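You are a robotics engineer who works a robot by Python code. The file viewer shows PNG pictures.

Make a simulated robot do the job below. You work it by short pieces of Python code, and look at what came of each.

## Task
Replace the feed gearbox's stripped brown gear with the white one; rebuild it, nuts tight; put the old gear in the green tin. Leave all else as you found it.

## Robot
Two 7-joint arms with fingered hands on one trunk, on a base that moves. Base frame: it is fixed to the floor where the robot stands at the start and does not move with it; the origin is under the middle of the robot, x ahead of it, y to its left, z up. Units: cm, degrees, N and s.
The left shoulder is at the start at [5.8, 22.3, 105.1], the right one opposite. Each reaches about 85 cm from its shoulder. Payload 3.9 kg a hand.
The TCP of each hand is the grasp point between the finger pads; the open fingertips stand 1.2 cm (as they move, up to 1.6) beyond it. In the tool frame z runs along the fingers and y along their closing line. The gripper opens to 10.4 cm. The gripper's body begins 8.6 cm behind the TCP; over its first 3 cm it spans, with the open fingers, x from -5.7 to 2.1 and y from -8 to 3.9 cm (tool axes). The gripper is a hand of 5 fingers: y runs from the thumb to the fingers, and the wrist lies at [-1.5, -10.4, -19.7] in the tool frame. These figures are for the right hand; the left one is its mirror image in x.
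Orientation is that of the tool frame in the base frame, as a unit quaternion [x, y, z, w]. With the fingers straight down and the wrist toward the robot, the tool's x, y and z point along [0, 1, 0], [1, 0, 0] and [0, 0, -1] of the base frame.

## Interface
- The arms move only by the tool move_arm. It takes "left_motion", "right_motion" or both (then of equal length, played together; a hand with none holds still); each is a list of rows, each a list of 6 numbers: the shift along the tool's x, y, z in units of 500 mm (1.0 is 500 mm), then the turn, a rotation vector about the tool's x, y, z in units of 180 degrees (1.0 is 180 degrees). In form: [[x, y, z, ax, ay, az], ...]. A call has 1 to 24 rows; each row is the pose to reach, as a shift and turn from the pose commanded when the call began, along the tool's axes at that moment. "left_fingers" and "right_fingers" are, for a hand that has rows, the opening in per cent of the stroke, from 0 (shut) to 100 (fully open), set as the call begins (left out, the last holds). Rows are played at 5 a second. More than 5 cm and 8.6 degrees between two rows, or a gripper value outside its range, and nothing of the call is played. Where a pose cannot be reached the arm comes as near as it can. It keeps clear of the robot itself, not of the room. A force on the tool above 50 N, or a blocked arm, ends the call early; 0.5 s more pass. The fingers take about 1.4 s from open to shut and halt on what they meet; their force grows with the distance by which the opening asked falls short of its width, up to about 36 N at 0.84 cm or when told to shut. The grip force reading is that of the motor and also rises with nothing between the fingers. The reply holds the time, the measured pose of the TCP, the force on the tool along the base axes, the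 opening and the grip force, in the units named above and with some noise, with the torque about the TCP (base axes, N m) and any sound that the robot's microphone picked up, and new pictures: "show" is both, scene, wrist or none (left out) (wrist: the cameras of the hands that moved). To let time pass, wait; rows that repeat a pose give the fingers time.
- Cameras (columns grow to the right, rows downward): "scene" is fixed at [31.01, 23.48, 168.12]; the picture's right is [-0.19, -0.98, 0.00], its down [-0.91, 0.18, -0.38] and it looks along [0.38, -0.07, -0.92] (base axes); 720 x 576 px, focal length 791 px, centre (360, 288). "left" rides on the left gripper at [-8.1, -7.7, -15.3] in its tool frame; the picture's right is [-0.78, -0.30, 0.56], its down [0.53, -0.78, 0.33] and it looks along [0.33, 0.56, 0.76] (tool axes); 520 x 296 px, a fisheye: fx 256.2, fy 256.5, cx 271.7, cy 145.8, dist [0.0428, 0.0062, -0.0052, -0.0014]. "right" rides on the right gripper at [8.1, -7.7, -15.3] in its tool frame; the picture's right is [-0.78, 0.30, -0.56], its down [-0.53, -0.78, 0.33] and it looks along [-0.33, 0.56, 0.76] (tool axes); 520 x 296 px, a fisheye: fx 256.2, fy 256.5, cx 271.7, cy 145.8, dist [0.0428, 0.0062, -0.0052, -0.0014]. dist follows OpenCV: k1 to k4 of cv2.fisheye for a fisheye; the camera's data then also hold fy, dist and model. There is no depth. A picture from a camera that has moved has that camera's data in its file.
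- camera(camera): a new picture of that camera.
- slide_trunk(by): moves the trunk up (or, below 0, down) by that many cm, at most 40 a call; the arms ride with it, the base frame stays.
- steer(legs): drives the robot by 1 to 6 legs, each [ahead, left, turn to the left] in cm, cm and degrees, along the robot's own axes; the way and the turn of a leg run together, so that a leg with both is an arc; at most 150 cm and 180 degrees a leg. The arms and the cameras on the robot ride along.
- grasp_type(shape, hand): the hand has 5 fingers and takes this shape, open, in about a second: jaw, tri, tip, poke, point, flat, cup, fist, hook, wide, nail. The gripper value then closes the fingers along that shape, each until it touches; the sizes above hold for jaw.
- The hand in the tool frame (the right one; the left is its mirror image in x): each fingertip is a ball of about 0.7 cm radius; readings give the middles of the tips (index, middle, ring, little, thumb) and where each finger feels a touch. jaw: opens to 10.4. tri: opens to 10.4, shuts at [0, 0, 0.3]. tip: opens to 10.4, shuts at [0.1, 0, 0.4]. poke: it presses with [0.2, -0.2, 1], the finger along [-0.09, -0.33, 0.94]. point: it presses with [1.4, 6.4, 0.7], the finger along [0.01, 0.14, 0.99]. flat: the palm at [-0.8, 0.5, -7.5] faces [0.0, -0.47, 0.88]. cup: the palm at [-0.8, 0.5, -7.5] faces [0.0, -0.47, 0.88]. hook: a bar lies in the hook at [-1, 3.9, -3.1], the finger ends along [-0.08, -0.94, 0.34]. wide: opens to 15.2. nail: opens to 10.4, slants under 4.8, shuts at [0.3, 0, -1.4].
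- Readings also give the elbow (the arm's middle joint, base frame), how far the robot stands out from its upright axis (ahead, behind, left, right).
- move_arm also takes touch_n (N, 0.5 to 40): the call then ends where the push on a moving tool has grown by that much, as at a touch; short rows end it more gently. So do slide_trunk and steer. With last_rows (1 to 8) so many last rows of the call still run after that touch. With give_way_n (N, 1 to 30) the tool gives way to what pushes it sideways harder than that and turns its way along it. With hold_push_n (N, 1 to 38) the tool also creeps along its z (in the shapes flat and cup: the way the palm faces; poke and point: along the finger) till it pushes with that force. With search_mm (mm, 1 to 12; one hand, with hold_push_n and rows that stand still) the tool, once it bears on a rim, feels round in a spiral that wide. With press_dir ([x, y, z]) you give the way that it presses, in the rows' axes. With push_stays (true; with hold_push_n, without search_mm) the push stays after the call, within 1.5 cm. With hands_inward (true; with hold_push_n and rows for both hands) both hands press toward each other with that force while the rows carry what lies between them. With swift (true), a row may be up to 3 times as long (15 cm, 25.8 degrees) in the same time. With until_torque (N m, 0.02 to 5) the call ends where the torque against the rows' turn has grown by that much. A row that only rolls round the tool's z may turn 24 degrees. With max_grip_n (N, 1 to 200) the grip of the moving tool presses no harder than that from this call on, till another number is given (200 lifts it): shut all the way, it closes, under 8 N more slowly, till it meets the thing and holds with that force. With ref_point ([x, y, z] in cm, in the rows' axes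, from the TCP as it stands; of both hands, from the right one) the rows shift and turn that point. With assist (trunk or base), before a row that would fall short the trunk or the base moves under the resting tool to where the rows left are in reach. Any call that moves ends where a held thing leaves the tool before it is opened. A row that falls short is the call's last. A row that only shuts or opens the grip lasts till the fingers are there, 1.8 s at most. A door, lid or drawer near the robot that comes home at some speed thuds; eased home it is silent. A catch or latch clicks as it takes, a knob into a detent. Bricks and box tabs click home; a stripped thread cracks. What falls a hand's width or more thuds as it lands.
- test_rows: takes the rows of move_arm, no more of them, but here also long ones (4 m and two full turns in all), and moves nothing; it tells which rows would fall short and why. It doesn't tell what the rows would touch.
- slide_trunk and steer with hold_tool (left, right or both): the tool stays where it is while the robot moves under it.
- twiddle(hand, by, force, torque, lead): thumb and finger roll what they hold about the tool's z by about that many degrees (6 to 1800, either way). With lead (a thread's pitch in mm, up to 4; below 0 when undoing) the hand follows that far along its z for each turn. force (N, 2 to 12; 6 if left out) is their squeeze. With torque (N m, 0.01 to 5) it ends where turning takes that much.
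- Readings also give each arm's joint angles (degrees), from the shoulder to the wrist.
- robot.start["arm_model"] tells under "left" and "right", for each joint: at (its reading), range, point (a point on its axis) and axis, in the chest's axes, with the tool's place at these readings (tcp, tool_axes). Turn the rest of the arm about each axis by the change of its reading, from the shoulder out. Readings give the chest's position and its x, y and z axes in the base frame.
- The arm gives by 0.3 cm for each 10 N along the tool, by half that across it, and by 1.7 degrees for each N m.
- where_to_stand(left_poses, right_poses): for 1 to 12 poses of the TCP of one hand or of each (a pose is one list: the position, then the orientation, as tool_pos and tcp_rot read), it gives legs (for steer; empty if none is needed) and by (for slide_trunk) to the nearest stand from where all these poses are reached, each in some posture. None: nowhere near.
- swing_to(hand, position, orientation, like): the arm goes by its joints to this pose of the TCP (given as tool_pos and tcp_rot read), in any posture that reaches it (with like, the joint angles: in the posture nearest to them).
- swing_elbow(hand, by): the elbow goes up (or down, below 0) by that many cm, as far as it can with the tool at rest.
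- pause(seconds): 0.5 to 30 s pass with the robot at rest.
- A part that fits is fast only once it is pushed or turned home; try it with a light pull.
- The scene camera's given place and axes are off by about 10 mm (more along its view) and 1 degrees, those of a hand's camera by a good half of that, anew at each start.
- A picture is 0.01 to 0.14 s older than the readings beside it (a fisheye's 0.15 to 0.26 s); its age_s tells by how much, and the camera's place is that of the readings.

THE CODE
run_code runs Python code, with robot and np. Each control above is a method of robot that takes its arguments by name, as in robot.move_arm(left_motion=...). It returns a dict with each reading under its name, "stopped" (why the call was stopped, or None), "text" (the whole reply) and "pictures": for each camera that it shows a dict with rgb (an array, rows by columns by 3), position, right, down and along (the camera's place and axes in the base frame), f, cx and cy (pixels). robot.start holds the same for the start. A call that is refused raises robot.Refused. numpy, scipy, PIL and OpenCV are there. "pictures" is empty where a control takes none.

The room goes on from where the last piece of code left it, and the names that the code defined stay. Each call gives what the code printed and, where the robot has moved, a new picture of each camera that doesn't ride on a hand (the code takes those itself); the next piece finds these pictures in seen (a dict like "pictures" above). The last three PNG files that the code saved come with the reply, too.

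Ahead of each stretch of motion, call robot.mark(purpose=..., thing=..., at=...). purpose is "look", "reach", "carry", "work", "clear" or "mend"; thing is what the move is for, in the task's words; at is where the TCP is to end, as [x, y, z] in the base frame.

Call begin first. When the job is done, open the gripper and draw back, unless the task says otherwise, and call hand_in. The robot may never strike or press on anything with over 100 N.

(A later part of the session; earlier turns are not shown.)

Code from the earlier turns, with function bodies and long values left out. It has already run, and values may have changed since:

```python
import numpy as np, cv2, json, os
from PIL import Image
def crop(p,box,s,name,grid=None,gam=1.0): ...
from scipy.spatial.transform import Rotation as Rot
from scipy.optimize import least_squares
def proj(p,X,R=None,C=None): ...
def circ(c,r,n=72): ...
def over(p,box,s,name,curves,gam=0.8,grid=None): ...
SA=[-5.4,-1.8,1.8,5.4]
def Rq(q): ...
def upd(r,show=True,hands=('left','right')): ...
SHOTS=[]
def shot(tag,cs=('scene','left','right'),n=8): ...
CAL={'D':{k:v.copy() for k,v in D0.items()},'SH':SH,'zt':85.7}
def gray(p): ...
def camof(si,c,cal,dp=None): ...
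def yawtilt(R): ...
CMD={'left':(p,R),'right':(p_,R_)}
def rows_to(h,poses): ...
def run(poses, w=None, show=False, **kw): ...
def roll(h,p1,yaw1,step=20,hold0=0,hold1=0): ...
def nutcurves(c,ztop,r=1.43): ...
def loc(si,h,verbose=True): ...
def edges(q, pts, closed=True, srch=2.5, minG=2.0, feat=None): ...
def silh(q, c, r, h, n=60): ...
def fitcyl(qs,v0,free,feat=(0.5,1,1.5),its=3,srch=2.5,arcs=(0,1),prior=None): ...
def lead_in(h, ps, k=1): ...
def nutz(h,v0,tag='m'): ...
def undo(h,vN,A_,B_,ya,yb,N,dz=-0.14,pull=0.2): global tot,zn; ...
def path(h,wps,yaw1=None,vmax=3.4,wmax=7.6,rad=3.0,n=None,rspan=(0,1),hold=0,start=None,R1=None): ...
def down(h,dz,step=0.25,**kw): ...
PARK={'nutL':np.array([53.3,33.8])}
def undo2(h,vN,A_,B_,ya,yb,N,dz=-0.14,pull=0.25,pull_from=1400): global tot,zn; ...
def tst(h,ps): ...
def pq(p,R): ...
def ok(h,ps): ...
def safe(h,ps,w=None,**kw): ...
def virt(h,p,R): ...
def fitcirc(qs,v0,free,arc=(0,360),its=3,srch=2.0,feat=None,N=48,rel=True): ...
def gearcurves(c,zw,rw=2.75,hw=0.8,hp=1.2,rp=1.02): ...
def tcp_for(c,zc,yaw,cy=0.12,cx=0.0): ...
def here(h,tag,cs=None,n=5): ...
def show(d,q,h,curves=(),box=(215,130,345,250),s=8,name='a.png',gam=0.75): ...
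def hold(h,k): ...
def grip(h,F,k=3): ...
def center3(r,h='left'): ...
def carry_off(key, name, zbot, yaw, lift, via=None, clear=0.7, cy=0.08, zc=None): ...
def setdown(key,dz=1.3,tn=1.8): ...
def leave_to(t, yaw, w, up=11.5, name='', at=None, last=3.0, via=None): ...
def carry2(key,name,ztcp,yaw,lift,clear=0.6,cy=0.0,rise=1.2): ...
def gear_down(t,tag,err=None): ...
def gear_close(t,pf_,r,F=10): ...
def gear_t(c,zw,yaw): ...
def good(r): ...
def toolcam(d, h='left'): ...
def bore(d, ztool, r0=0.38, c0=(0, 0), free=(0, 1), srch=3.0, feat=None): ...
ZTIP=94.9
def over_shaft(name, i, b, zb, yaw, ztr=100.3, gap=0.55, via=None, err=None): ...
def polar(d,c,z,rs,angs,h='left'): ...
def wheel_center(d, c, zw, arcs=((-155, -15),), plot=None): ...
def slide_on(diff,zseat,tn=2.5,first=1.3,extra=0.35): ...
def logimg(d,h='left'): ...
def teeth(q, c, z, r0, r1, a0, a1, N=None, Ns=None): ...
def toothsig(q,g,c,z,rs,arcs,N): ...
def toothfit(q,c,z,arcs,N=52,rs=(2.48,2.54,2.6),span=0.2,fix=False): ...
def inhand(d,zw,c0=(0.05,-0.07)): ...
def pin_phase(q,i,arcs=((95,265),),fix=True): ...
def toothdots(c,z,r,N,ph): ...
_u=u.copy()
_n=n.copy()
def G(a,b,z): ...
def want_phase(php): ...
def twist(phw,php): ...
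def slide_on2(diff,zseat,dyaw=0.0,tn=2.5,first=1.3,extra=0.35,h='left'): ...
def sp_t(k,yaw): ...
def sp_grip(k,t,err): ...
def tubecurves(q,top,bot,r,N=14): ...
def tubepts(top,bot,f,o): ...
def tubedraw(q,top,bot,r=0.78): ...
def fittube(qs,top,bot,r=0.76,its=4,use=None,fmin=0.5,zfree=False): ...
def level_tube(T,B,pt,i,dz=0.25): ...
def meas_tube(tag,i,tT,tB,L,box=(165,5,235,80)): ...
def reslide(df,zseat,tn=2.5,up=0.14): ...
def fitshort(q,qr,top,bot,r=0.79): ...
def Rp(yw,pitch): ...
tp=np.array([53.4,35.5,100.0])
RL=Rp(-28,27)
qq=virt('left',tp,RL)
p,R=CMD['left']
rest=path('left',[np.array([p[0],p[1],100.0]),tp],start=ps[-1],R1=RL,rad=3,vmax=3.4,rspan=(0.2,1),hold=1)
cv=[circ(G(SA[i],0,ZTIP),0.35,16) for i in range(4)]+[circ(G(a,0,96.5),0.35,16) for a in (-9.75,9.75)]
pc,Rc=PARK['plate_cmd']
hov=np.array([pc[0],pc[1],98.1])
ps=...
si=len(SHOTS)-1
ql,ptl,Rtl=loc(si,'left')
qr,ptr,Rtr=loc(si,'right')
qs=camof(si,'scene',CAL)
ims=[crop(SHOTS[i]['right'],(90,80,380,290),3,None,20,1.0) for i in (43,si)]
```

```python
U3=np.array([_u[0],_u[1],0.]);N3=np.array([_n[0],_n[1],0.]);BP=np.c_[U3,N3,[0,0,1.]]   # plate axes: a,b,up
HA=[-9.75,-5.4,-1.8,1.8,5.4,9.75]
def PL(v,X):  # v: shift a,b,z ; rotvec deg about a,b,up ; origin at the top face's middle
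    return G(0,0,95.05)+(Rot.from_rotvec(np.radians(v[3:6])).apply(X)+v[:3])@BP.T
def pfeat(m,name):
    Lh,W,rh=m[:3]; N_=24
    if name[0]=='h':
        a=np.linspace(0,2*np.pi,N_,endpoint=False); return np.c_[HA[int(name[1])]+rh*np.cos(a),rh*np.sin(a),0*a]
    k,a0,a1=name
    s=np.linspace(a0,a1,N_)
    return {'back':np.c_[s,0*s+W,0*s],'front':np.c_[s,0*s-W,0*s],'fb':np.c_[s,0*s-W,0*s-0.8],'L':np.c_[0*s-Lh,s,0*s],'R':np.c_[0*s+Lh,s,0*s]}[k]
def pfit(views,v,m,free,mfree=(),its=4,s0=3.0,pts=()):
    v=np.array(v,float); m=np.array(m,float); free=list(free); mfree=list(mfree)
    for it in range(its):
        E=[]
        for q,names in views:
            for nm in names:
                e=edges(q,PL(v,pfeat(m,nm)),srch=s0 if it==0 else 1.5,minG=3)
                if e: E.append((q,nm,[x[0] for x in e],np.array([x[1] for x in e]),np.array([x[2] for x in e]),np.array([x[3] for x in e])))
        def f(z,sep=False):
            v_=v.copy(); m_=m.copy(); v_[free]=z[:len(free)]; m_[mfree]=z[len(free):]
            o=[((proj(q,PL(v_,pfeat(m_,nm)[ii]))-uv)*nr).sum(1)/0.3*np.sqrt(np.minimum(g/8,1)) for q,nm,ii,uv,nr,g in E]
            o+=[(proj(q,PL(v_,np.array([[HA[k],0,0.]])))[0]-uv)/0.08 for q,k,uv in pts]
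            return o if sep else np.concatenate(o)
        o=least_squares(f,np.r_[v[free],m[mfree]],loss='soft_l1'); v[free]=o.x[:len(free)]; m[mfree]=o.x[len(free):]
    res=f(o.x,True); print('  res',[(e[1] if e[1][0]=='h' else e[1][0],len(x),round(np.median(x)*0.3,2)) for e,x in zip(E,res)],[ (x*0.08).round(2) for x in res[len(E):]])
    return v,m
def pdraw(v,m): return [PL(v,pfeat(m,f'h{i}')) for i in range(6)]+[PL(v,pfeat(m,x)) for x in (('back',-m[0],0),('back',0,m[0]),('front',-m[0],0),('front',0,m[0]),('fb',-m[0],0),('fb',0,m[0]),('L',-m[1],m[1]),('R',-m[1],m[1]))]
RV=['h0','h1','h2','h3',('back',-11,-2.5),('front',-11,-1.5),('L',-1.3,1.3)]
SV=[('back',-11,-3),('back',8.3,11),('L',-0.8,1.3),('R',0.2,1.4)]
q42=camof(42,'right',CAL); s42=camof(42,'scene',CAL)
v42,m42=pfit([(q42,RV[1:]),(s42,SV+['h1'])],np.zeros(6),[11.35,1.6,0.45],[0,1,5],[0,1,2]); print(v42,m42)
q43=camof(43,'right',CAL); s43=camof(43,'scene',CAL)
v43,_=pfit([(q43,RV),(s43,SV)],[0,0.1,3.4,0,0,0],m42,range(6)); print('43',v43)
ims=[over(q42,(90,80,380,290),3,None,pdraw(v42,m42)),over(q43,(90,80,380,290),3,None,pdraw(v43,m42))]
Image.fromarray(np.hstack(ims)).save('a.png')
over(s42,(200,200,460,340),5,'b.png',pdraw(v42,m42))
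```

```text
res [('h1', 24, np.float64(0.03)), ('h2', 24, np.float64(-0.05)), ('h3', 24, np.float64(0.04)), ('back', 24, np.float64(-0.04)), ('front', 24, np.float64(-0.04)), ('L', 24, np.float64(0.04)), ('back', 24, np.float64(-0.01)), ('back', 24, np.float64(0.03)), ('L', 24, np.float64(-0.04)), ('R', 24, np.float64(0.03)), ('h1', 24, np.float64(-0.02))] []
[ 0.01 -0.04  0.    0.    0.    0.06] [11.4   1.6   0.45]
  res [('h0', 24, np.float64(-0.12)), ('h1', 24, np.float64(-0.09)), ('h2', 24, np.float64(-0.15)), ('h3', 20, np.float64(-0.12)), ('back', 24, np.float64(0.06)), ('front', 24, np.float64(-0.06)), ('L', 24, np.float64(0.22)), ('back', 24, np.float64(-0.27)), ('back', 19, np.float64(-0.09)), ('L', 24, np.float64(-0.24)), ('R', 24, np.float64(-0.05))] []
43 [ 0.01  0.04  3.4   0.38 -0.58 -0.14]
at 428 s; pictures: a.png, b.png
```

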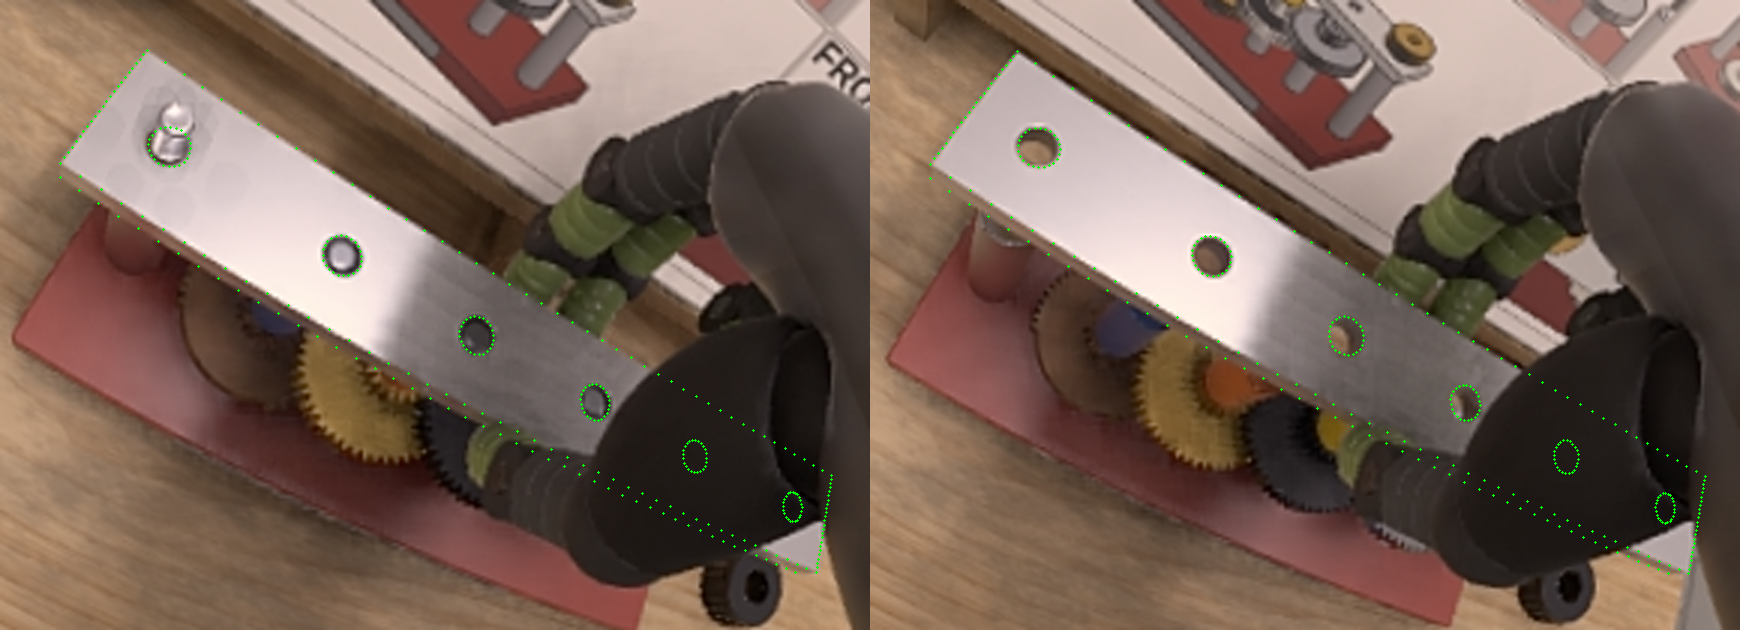

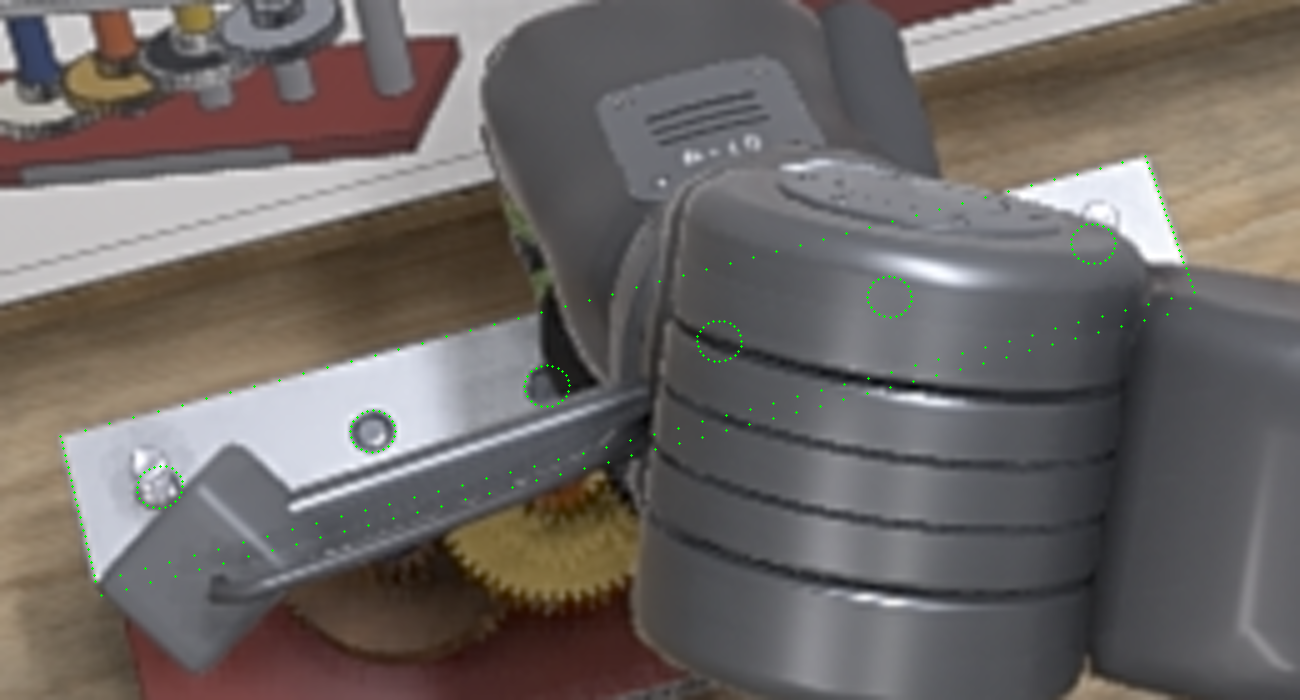

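```python
HA[0],HA[5]=-9.79,9.77
def darkspot(q,uv0,R=3.0):
    g=np.log(gray(q)+5); uv=np.array(uv0,float); yy,xx=np.mgrid[0:g.shape[0],0:g.shape[1]]
    for it in range(6):
        dd=np.hypot(xx-uv[0],yy-uv[1]); ring=(dd>R)&(dd<R+1.5); bg=np.median(g[ring]); w=np.clip(bg-g-0.08,0,None)*(dd<=R+0.6)
        uv=np.array([(w*xx).sum(),(w*yy).sum()])/w.sum()
    return uv
def plate_meas(si,v0,holes=(0,1,4,5),s0=3.0):
    ql=camof(si,'left',CAL); qr=camof(si,'right',CAL); qs=camof(si,'scene',CAL)
    v,_=pfit([(qr,RV),(qs,SV)],v0,m42,range(6),s0=s0); print('  right+scene',v)
    pts=[(ql,k,darkspot(ql,proj(ql,PL(v,np.array([[HA[k],0,0.]])))[0])) for k in holes]
    v2,_=pfit([(qr,RV),(qs,SV)],v,m42,range(6),pts=pts,s0=1.5); print('  all',v2)
    for k in (0,5):
        X=(PL(v2,np.array([[HA[k],0,-0.8]]))[0]-PL(v42,np.array([[HA[k],0,-0.8]]))[0])@BP; print('  hole',k,'underside offset a,b,z',X)
    over(qr,(90,80,380,290),4,'a.png',pdraw(v2,m42)); over(ql,(270,0,420,160),7,'b.png',pdraw(v2,m42)+[(circ(G(a,0,96.5),0.35,16),(255,0,0)) for a in (-9.79,9.77)])
    return v2
vp=plate_meas(si,[-0.1,-0.1,3.05,0,-2.0,1.0],s0=4.0)
over(qs,(195,200,455,340),5,'c.png',pdraw(vp,m42))
```

```text
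res [('h0', 24, np.float64(0.05)), ('h1', 24, np.float64(-0.06)), ('h2', 24, np.float64(-0.07)), ('h3', 19, np.float64(-0.23)), ('back', 24, np.float64(0.02)), ('front', 24, np.float64(-0.08)), ('L', 24, np.float64(0.04)), ('back', 24, np.float64(-0.05)), ('back', 21, np.float64(-0.05)), ('L', 24, np.float64(0.02)), ('R', 24, np.float64(-0.01))] []
  right+scene [-0.1  -0.09  2.97 -0.39 -1.93  1.08]
  res [('h0', 24, np.float64(0.04)), ('h1', 24, np.float64(-0.05)), ('h2', 24, np.float64(-0.03)), ('h3', 19, np.float64(-0.26)), ('back', 24, np.float64(0.02)), ('front', 24, np.float64(-0.09)), ('L', 24, np.float64(0.09)), ('back', 24, np.float64(-0.06)), ('back', 21, np.float64(-0.04)), ('L', 24, np.float64(0.01)), ('R', 24, np.float64(0.0))] [array([0.11, 0.1 ]), array([-0.08,  0.05]), array([ 0.04, -0.06]), array([0.05, 0.03])]
  all [-0.1  -0.09  2.98 -0.53 -1.82  1.14]
  hole 0 underside offset a,b,z [-0.08 -0.24  2.67]
  hole 5 underside offset a,b,z [-0.09  0.13  3.29]
at 428 s; pictures: a.png, b.png, c.png
```

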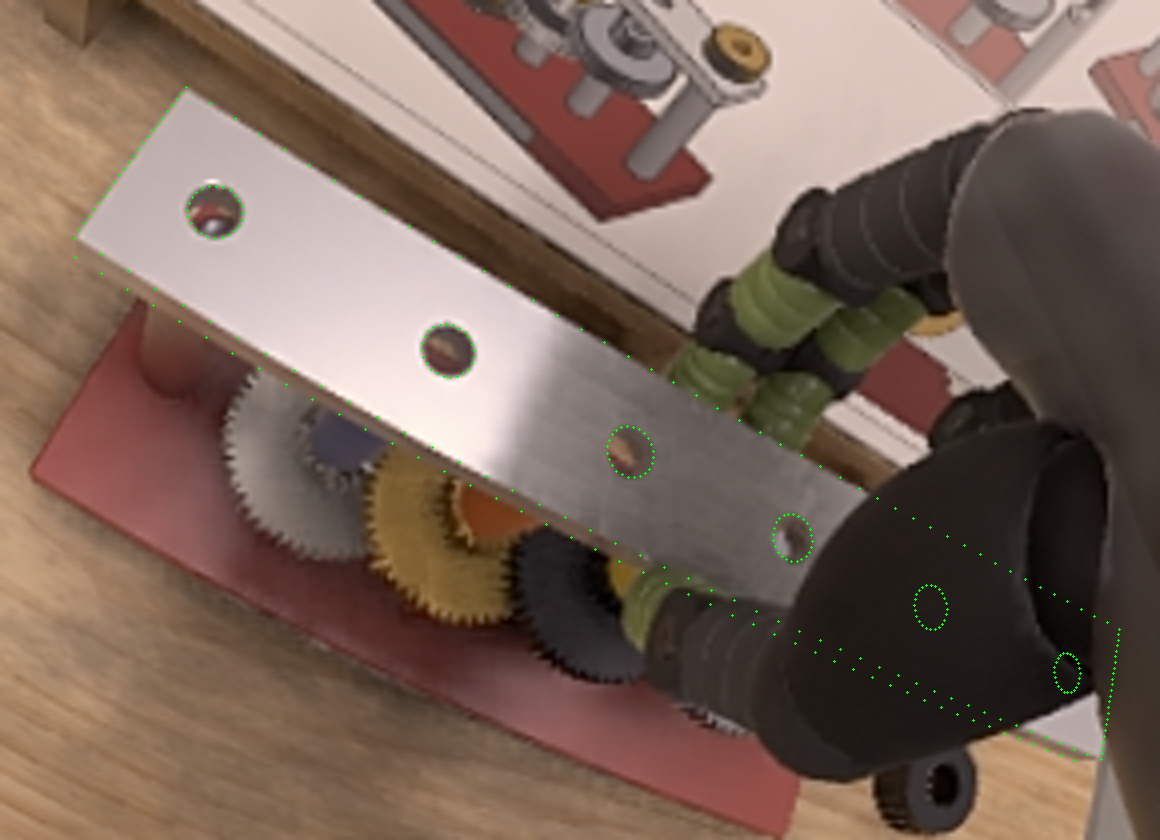

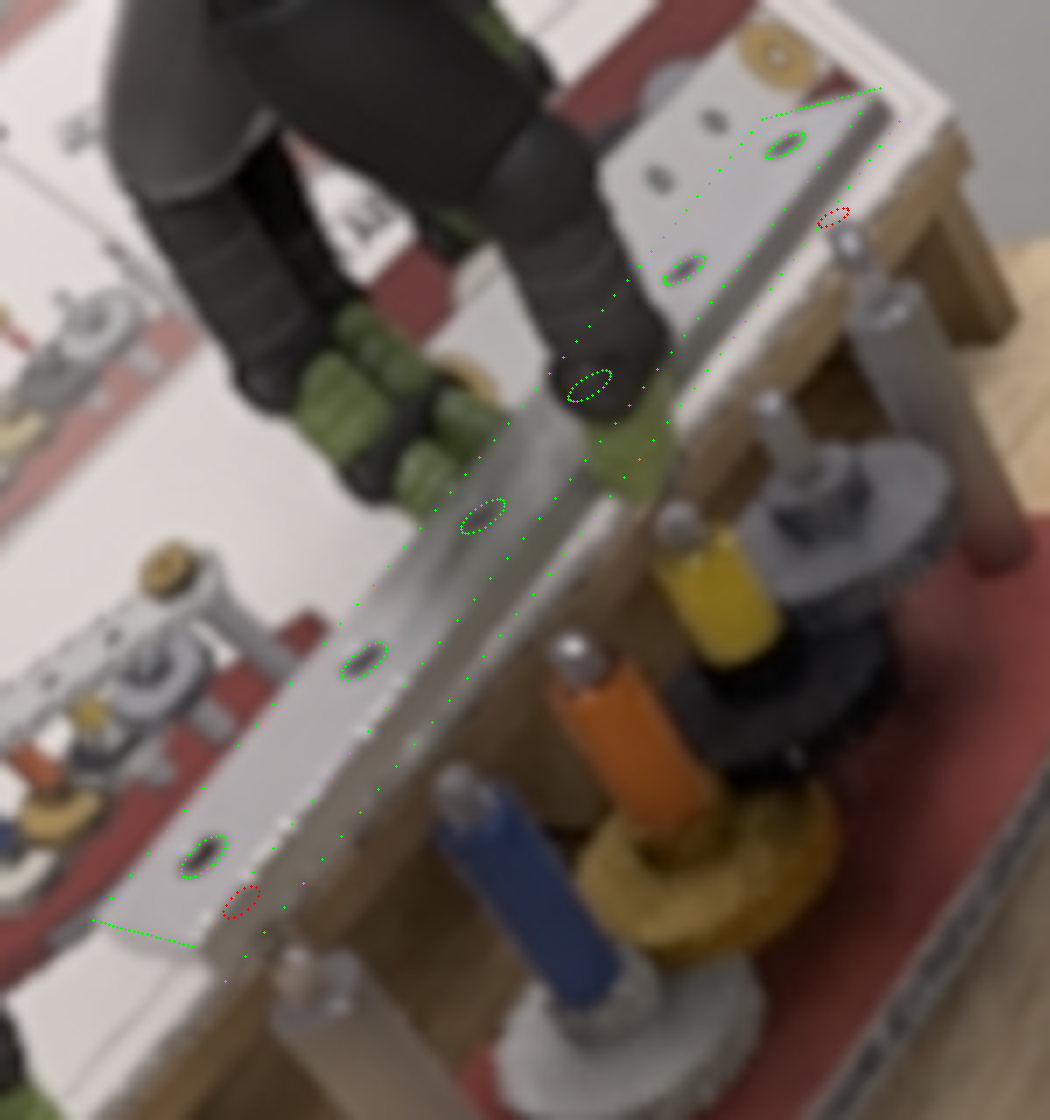

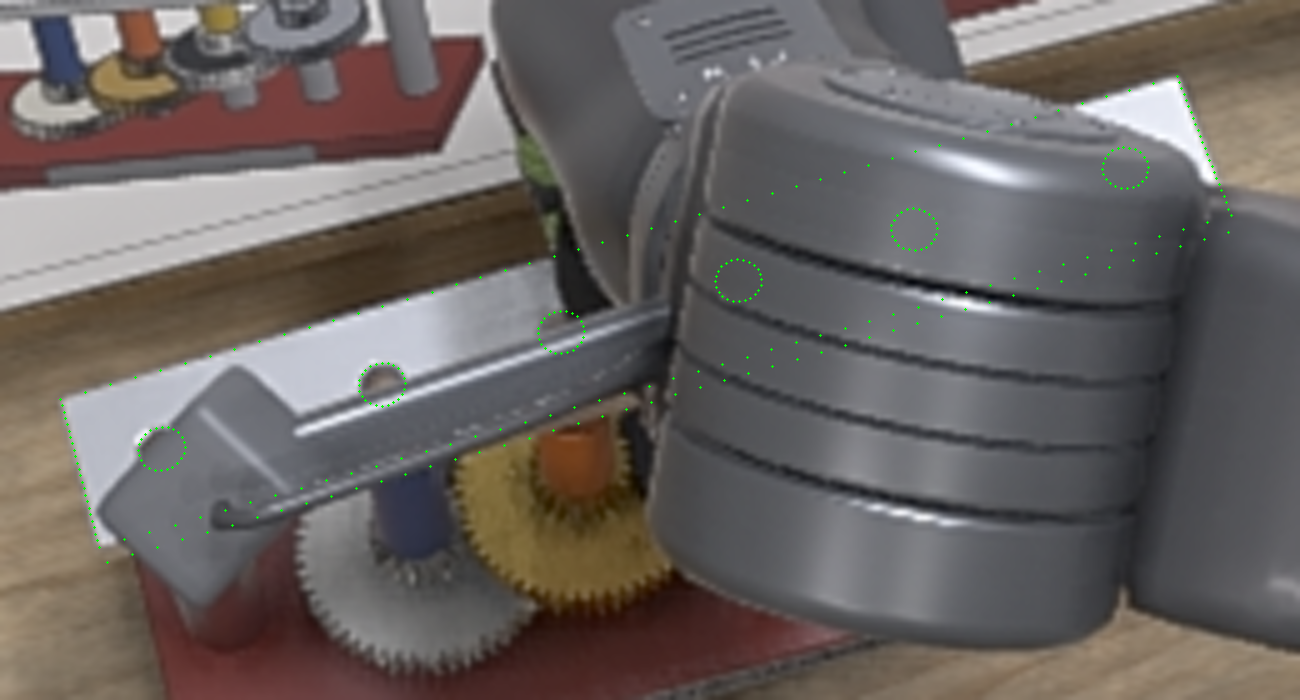

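```python
def plate_corr(v,zoff,gain=1.0,fr=(0.3,0.7,1,1,1,1)):
    p,R=CMD['right']; Rv=BP@Rot.from_rotvec(np.radians(v[3:6])).as_matrix()@BP.T; R0_=BP@Rot.from_rotvec(np.radians(v42[3:6])).as_matrix()@BP.T
    rv=Rot.from_matrix(R0_@Rv.T).as_rotvec()*gain; Q=Rot.from_rotvec(rv)
    c=PL(v,np.array([[0,0,-0.4]]))[0]; c1=PL(v42,np.array([[0,0,-0.4]]))[0]+[0,0,zoff]; ptr=SHOTS[-1]['right_loc'][0]
    sh=(c1+Q.apply(ptr-c))-ptr; sh[:2]*=gain; print('  rot',np.degrees(rv),'shift',sh)
    return [(p+sh*f,Rot.from_rotvec(rv*f).as_matrix()@R) for f in fr]
robot.mark(purpose='work',thing='top plate',at=[float(x) for x in pc])
r=safe('right',plate_corr(vp,2.45))
d=shot('platelev',n=8); si=len(SHOTS)-1
ql,ptl,Rtl=loc(si,'left'); qr,ptr,Rtr=loc(si,'right')
vp=plate_meas(si,[0,-0.04,2.45,0,0,0.06]); print(CMD['right'][0],yawtilt(CMD['right'][1]))
```

```text
rot [ 1.84 -0.42 -1.08] shift [ 0.06 -0.11 -0.53]
t 429.5 right [63.16 18.03 97.77] [ 1.84 -0.28  2.71] F [-0.5, -0.6, -2.1] T [0.03, -0.01, -0.01] w 2.53 g 17.9 right_mean force=[-0.08, -0.23, -1.41] right_touch=[[0.77, 1.57, 0.36], [-0.99, 1.46, 0.3], None, None, [0.03, -1.67, 0.29]]
loc 122 left 214 dp [ 0.04 -0.01 -0.08 -0.14 -0.    0.02] tool [53.57 35.6  99.96] [ -6.63 -26.52 -27.43]
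loc 122 right 444 dp [-0.09  0.05  0.14 -0.02  0.02  0.05] tool [63.17 18.03 97.6 ] [ 1.85 -0.29  2.66]
  res [('h0', 24, np.float64(-0.03)), ('h1', 24, np.float64(-0.03)), ('h2', 24, np.float64(0.0)), ('h3', 20, np.float64(-0.1)), ('back', 24, np.float64(-0.01)), ('front', 24, np.float64(-0.09)), ('L', 24, np.float64(0.04)), ('back', 24, np.float64(-0.11)), ('back', 13, np.float64(-0.0)), ('L', 24, np.float64(-0.07)), ('R', 19, np.float64(-0.02))] []
  right+scene [ 0.01 -0.03  2.59 -0.13 -0.51 -1.5 ]
  res [('h0', 24, np.float64(-0.04)), ('h1', 24, np.float64(-0.01)), ('h2', 24, np.float64(0.03)), ('h3', 20, np.float64(-0.11)), ('back', 24, np.float64(0.0)), ('front', 24, np.float64(-0.07)), ('L', 24, np.float64(0.12)), ('back', 24, np.float64(-0.12)), ('back', 13, np.float64(0.0)), ('L', 24, np.float64(-0.06)), ('R', 19, np.float64(-0.03))] [array([0.24, 0.11]), array([0.16, 0.08]), array([ 0.05, -0.18]), array([0.01, 0.13])]
  all [ 0.01 -0.03  2.6  -0.31 -0.44 -1.47]
  hole 0 underside offset a,b,z [0.01 0.26 2.52]
  hole 5 underside offset a,b,z [ 0.   -0.26  2.68]
[63.24 17.98 97.57] [ 1.83 -0.47  2.25]
at 430 s; pictures: scene, a.png, b.png
```

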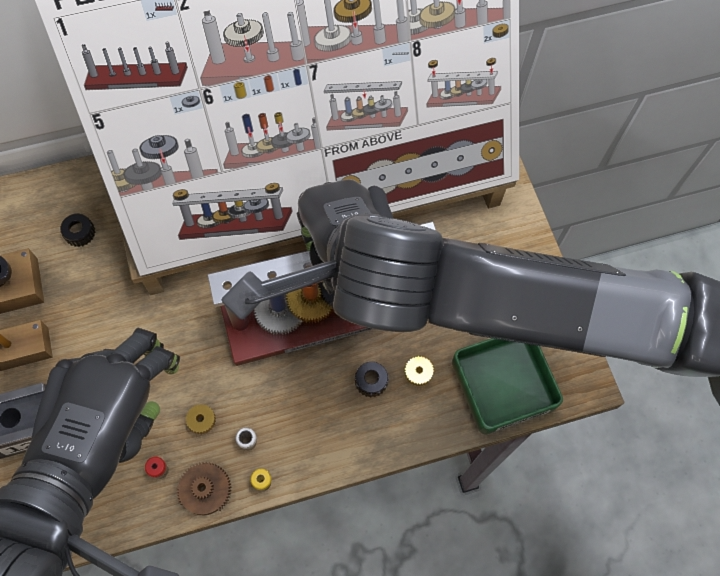

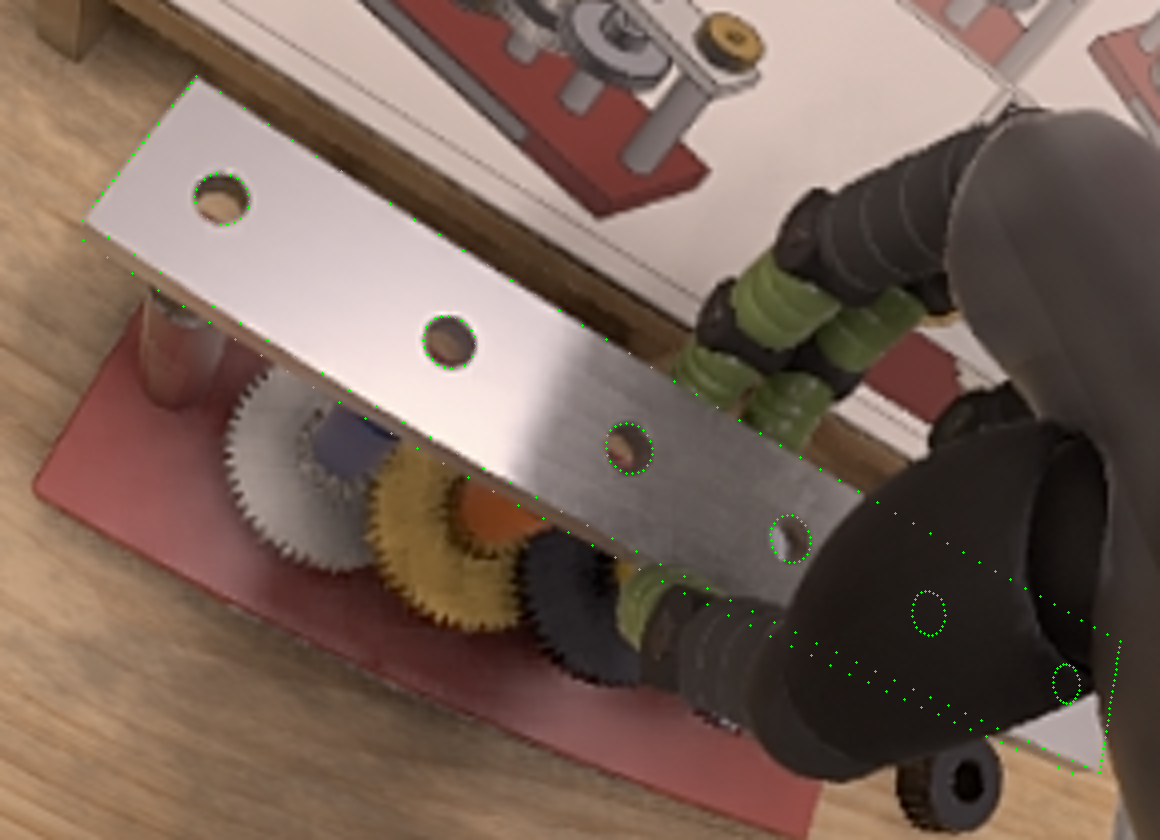

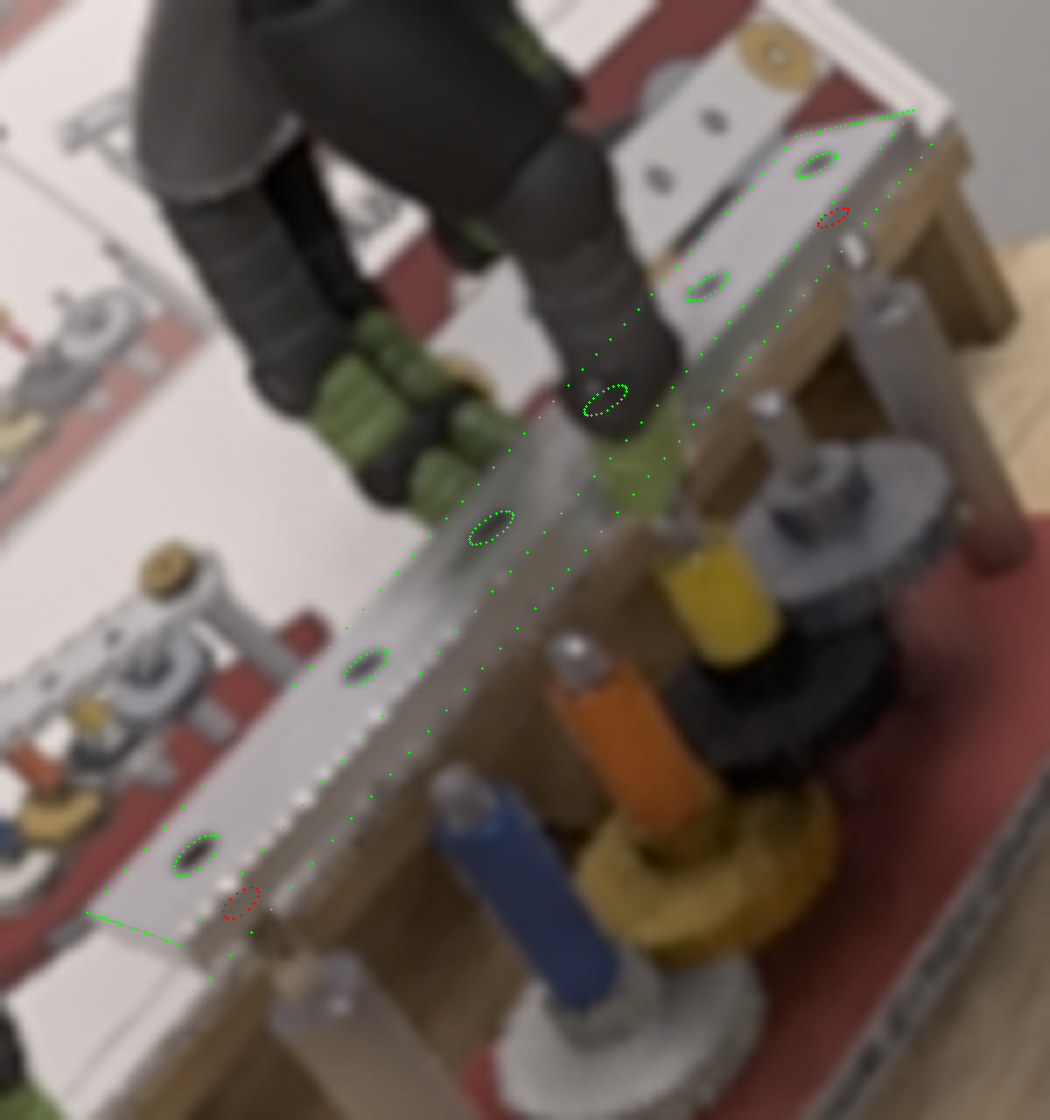

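```python
def yaw_quick(tag='pq'):
    d=shot(tag,('right','scene'),n=2); si=len(SHOTS)-1; qr,ptr,Rtr=loc(si,'right',False); qs=camof(si,'scene',CAL)
    import io,contextlib
    with contextlib.redirect_stdout(io.StringIO()): v,_=pfit([(qr,RV),(qs,SV)],vp,m42,range(6),s0=4.0)
    print('   plate',v,'tool',ptr,yawtilt(Rtr)); return v
for k in range(4):
    r=upd(robot.pause(seconds=0.5),False,('right',)); print(r['right_fingertips'][0],r['right_fingertips'][1],r['right_fingertips'][4],r['right_grasp_force']); v_=yaw_quick()
```

```text
[0.83, 1.94, 0.4] [-0.92, 1.97, 0.39] [-0.01, -2.21, 0.24] 18.0
   plate [ 0.03 -0.01  2.56 -0.32  0.07 -0.43] tool [63.17 18.03 97.59] [ 1.84 -0.28  2.66]
[0.83, 1.94, 0.4] [-0.92, 1.97, 0.39] [-0.01, -2.21, 0.24] 17.6
   plate [ 0.03 -0.01  2.56 -0.37  0.08 -0.43] tool [63.16 18.03 97.6 ] [ 1.83 -0.28  2.66]
[0.83, 1.94, 0.4] [-0.92, 1.97, 0.39] [-0.01, -2.21, 0.24] 18.2
   plate [ 0.03 -0.01  2.56 -0.37  0.08 -0.42] tool [63.16 18.03 97.6 ] [ 1.84 -0.28  2.66]
[0.83, 1.94, 0.4] [-0.92, 1.97, 0.39] [-0.01, -2.21, 0.24] 17.8
   plate [ 0.03 -0.01  2.56 -0.35  0.09 -0.43] tool [63.16 18.03 97.6 ] [ 1.84 -0.28  2.66]
at 432 s; pictures: scene
```

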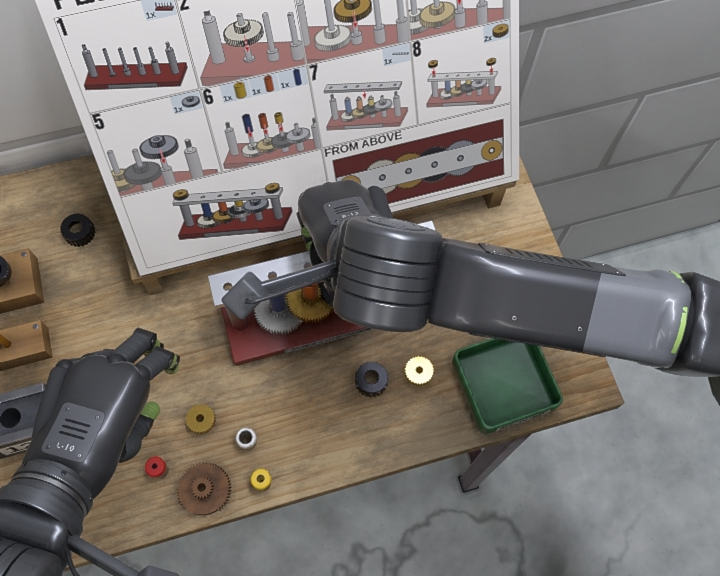

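```python
vp=v_.copy(); vp[3]=0
ps=plate_corr(vp,2.40,fr=(0.5,1,1)); p,R=ps[-1]
ps+=[(p-[0,0,z],R) for z in np.arange(0.12,1.1,0.12)]+[(p-[0,0,1.08],R)]*2
r=run({'right':ps},touch_n=3.0)
d=shot('plate_in1',n=6); si=len(SHOTS)-1
ql,ptl,Rtl=loc(si,'left'); qr,ptr,Rtr=loc(si,'right')
vp=plate_meas(si,[0,-0.04,ptr[2]-95.04,0,0,0.06],holes=(1,4),s0=4.0); print(CMD['right'][0],yawtilt(CMD['right'][1]))
```

```text
rot [-0.09 -0.01  0.49] shift [-0.03  0.02 -0.16]
t 434.6 right [63.02 17.95 96.29] [ 1.78 -0.24  2.7 ] F [0.2, 0.7, -2.3] T [0.0, 0.0, -0.03] w 2.52 g 18.4 right_mean force=[-0.37, -0.15, -1.19] right_touch=[[0.73, 1.47, 0.37], [-0.76, 1.45, 0.37], None, None, [0.06, -1.67, 0.31]]
loc 127 left 227 dp [ 0.05  0.   -0.08 -0.15 -0.01  0.02] tool [53.57 35.6  99.96] [ -6.62 -26.52 -27.43]
loc 127 right 449 dp [ 0.02 -0.08 -0.08  0.02 -0.04  0.11] tool [63.04 18.02 96.38] [ 1.88 -0.26  2.65]
  res [('h0', 24, np.float64(0.09)), ('h1', 24, np.float64(-0.07)), ('h2', 23, np.float64(-0.12)), ('h3', 19, np.float64(-0.18)), ('back', 24, np.float64(-0.05)), ('front', 23, np.float64(-0.08)), ('L', 24, np.float64(0.1)), ('back', 24, np.float64(-0.05)), ('back', 20, np.float64(0.06)), ('L', 24, np.float64(-0.05)), ('R', 22, np.float64(-0.17))] []
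  right+scene [ 0.08 -0.14  1.36 -0.83  3.83  0.68]
  res [('h0', 24, np.float64(0.08)), ('h1', 24, np.float64(-0.05)), ('h2', 23, np.float64(-0.09)), ('h3', 19, np.float64(-0.14)), ('back', 24, np.float64(-0.05)), ('front', 23, np.float64(-0.08)), ('L', 24, np.float64(0.13)), ('back', 24, np.float64(-0.06)), ('back', 20, np.float64(0.09)), ('L', 24, np.float64(-0.07)), ('R', 21, np.float64(-0.11))] [array([-0.01,  0.21]), array([ 0.26, -0.08])]
  all [ 0.08 -0.14  1.36 -0.9   3.93  0.75]
  hole 0 underside offset a,b,z [ 0.04 -0.22  2.03]
  hole 5 underside offset a,b,z [-0.01  0.    0.69]
[63.21 17.99 96.33] [ 1.75 -0.47  2.74]
at 435 s; pictures: scene, a.png, b.png
```

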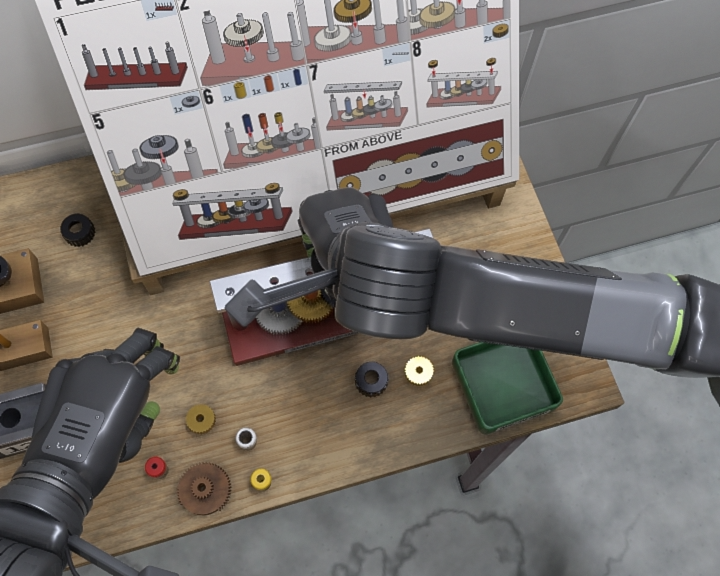

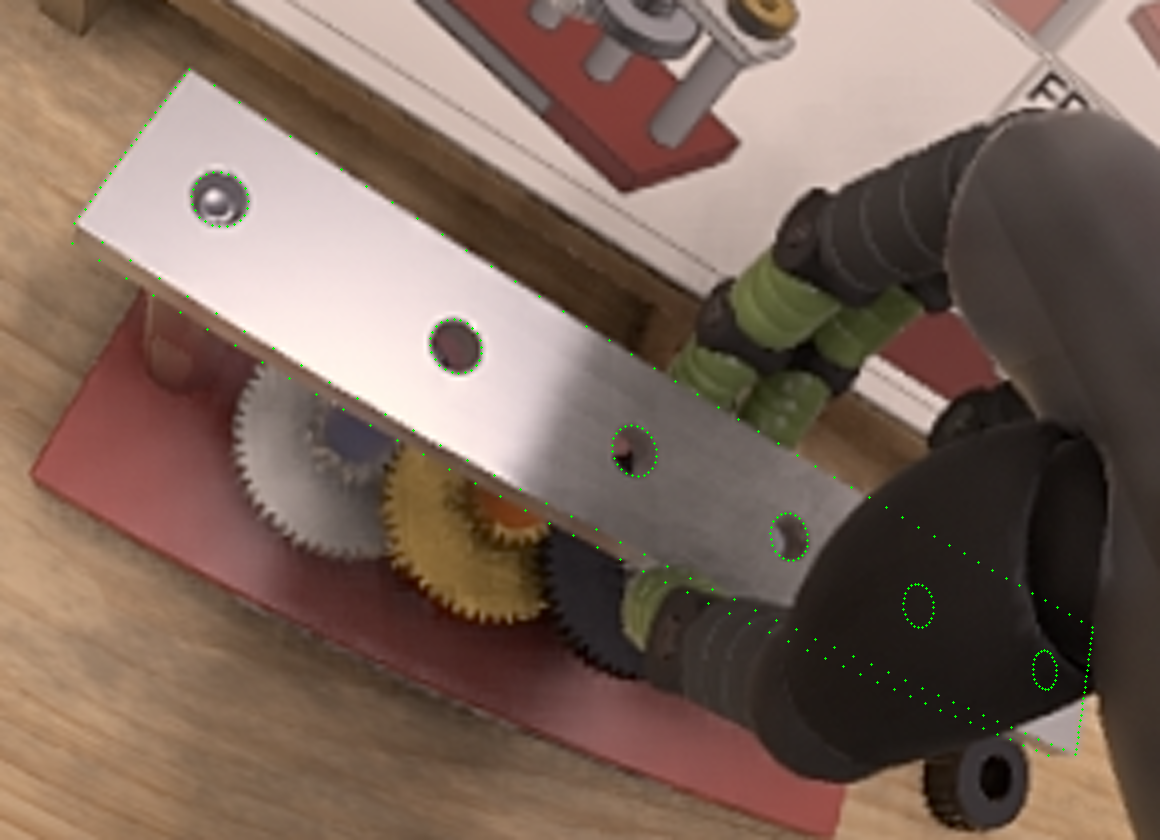

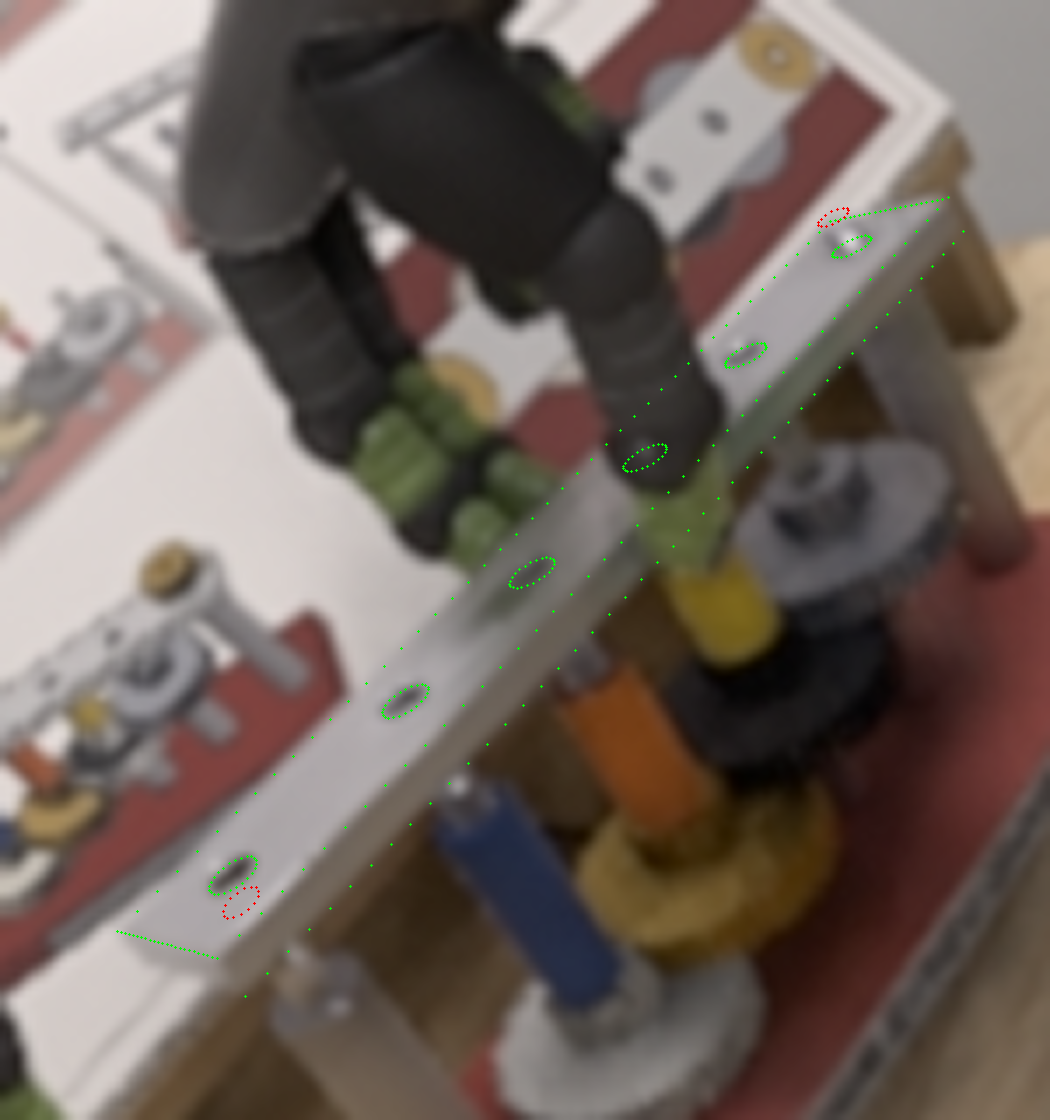

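```python
robot.mark(purpose='mend',thing='top plate',at=[float(x) for x in pc])
def pivot_rows(piv,steps):
    p,R=CMD['right']; ptr=SHOTS[-1]['right_loc'][0]; out=[]
    for yw,pit,sh in steps:
        Q=Rot.from_rotvec(np.radians(pit)*N3)*Rot.from_rotvec([0,0,np.radians(yw)])
        out.append((p+(piv+Q.apply(ptr-piv)-ptr)+np.array(sh)@BP.T,Q.as_matrix()@R))
    return out
piv=PL(vp,np.array([[HA[5],0,-0.25]]))[0]
S_=(-0.02,0.01,0)
ps=pivot_rows(piv,[(-0.3,0,S_),(-0.62,0,S_),(-0.65,-0.1,S_),(-0.65,-0.6,S_),(-0.65,-1.3,S_),(-0.65,-2.0,S_),(-0.65,-2.0,S_),(-0.65,-2.0,S_)])
print(ps[-1][0]-CMD['right'][0])
r=run({'right':ps},touch_n=4.0)
d=shot('plate_in2',n=6); si=len(SHOTS)-1
ql,ptl,Rtl=loc(si,'left'); qr,ptr,Rtr=loc(si,'right')
best=None
for pit in (4,2,0,-2):
    import io,contextlib
    with contextlib.redirect_stdout(io.StringIO()): v_,_=pfit([(qr,RV),(camof(si,'scene',CAL),SV)],[0.03,-0.04,ptr[2]-95.04,0,pit,0.06],m42,range(6),s0=4.0)
    print(pit,v_)
vp=plate_meas(si,v_,holes=(1,4),s0=4.0); print(CMD['right'][0],yawtilt(CMD['right'][1]))
```

```text
[ 0.12  0.05 -0.34]
t 436.4 right [63.16 18.12 95.99] [-0.26 -0.35  2.29] F [0.5, -0.1, -1.6] T [-0.02, -0.01, -0.02] w 2.51 g 18.5 right_mean force=[-0.02, 0.02, -1.56] right_touch=[[0.82, 1.52, 0.4], [-0.83, 1.48, 0.31], None, None, [0.0, -1.69, 0.27]]
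loc 128 left 229 dp [ 0.06  0.   -0.08 -0.14 -0.02  0.02] tool [53.57 35.6  99.96] [ -6.61 -26.53 -27.41]
loc 128 right 462 dp [-0.02 -0.01 -0.01 -0.11  0.05 -0.03] tool [63.13 18.11 95.99] [-0.35 -0.28  2.24]
4 [-0.05 -0.04  0.96 -0.9  -2.02  0.  ]
2 [-0.05 -0.04  0.96 -0.9  -2.02  0.  ]
0 [-0.05 -0.04  0.96 -0.9  -2.02  0.  ]
-2 [-0.05 -0.04  0.96 -0.9  -2.02  0.  ]
  res [('h0', 19, np.float64(0.44)), ('h1', 24, np.float64(-0.08)), ('h2', 24, np.float64(-0.08)), ('h3', 19, np.float64(-0.12)), ('back', 24, np.float64(-0.02)), ('front', 24, np.float64(-0.06)), ('L', 24, np.float64(0.0)), ('back', 24, np.float64(-0.06)), ('back', 24, np.float64(0.02)), ('L', 24, np.float64(-0.05)), ('R', 24, np.float64(0.01))] []
  right+scene [-0.05 -0.04  0.96 -0.9  -2.02  0.  ]
  res [('h0', 19, np.float64(0.43)), ('h1', 24, np.float64(-0.08)), ('h2', 24, np.float64(-0.09)), ('h3', 19, np.float64(-0.2)), ('back', 24, np.float64(-0.03)), ('front', 24, np.float64(-0.06)), ('L', 24, np.float64(0.03)), ('back', 24, np.float64(-0.07)), ('back', 24, np.float64(0.04)), ('L', 24, np.float64(-0.04)), ('R', 24, np.float64(-0.02))] [array([-0.05,  0.23]), array([0.24, 0.05])]
  all [-0.05 -0.05  0.98 -0.99 -2.06 -0.01]
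  hole 0 underside offset a,b,z [-0.03 -0.01  0.63]
  hole 5 underside offset a,b,z [-0.04 -0.03  1.33]
[63.33 18.05 95.99] [-0.26 -0.56  2.1 ]
at 436 s; pictures: scene, a.png, b.png
```

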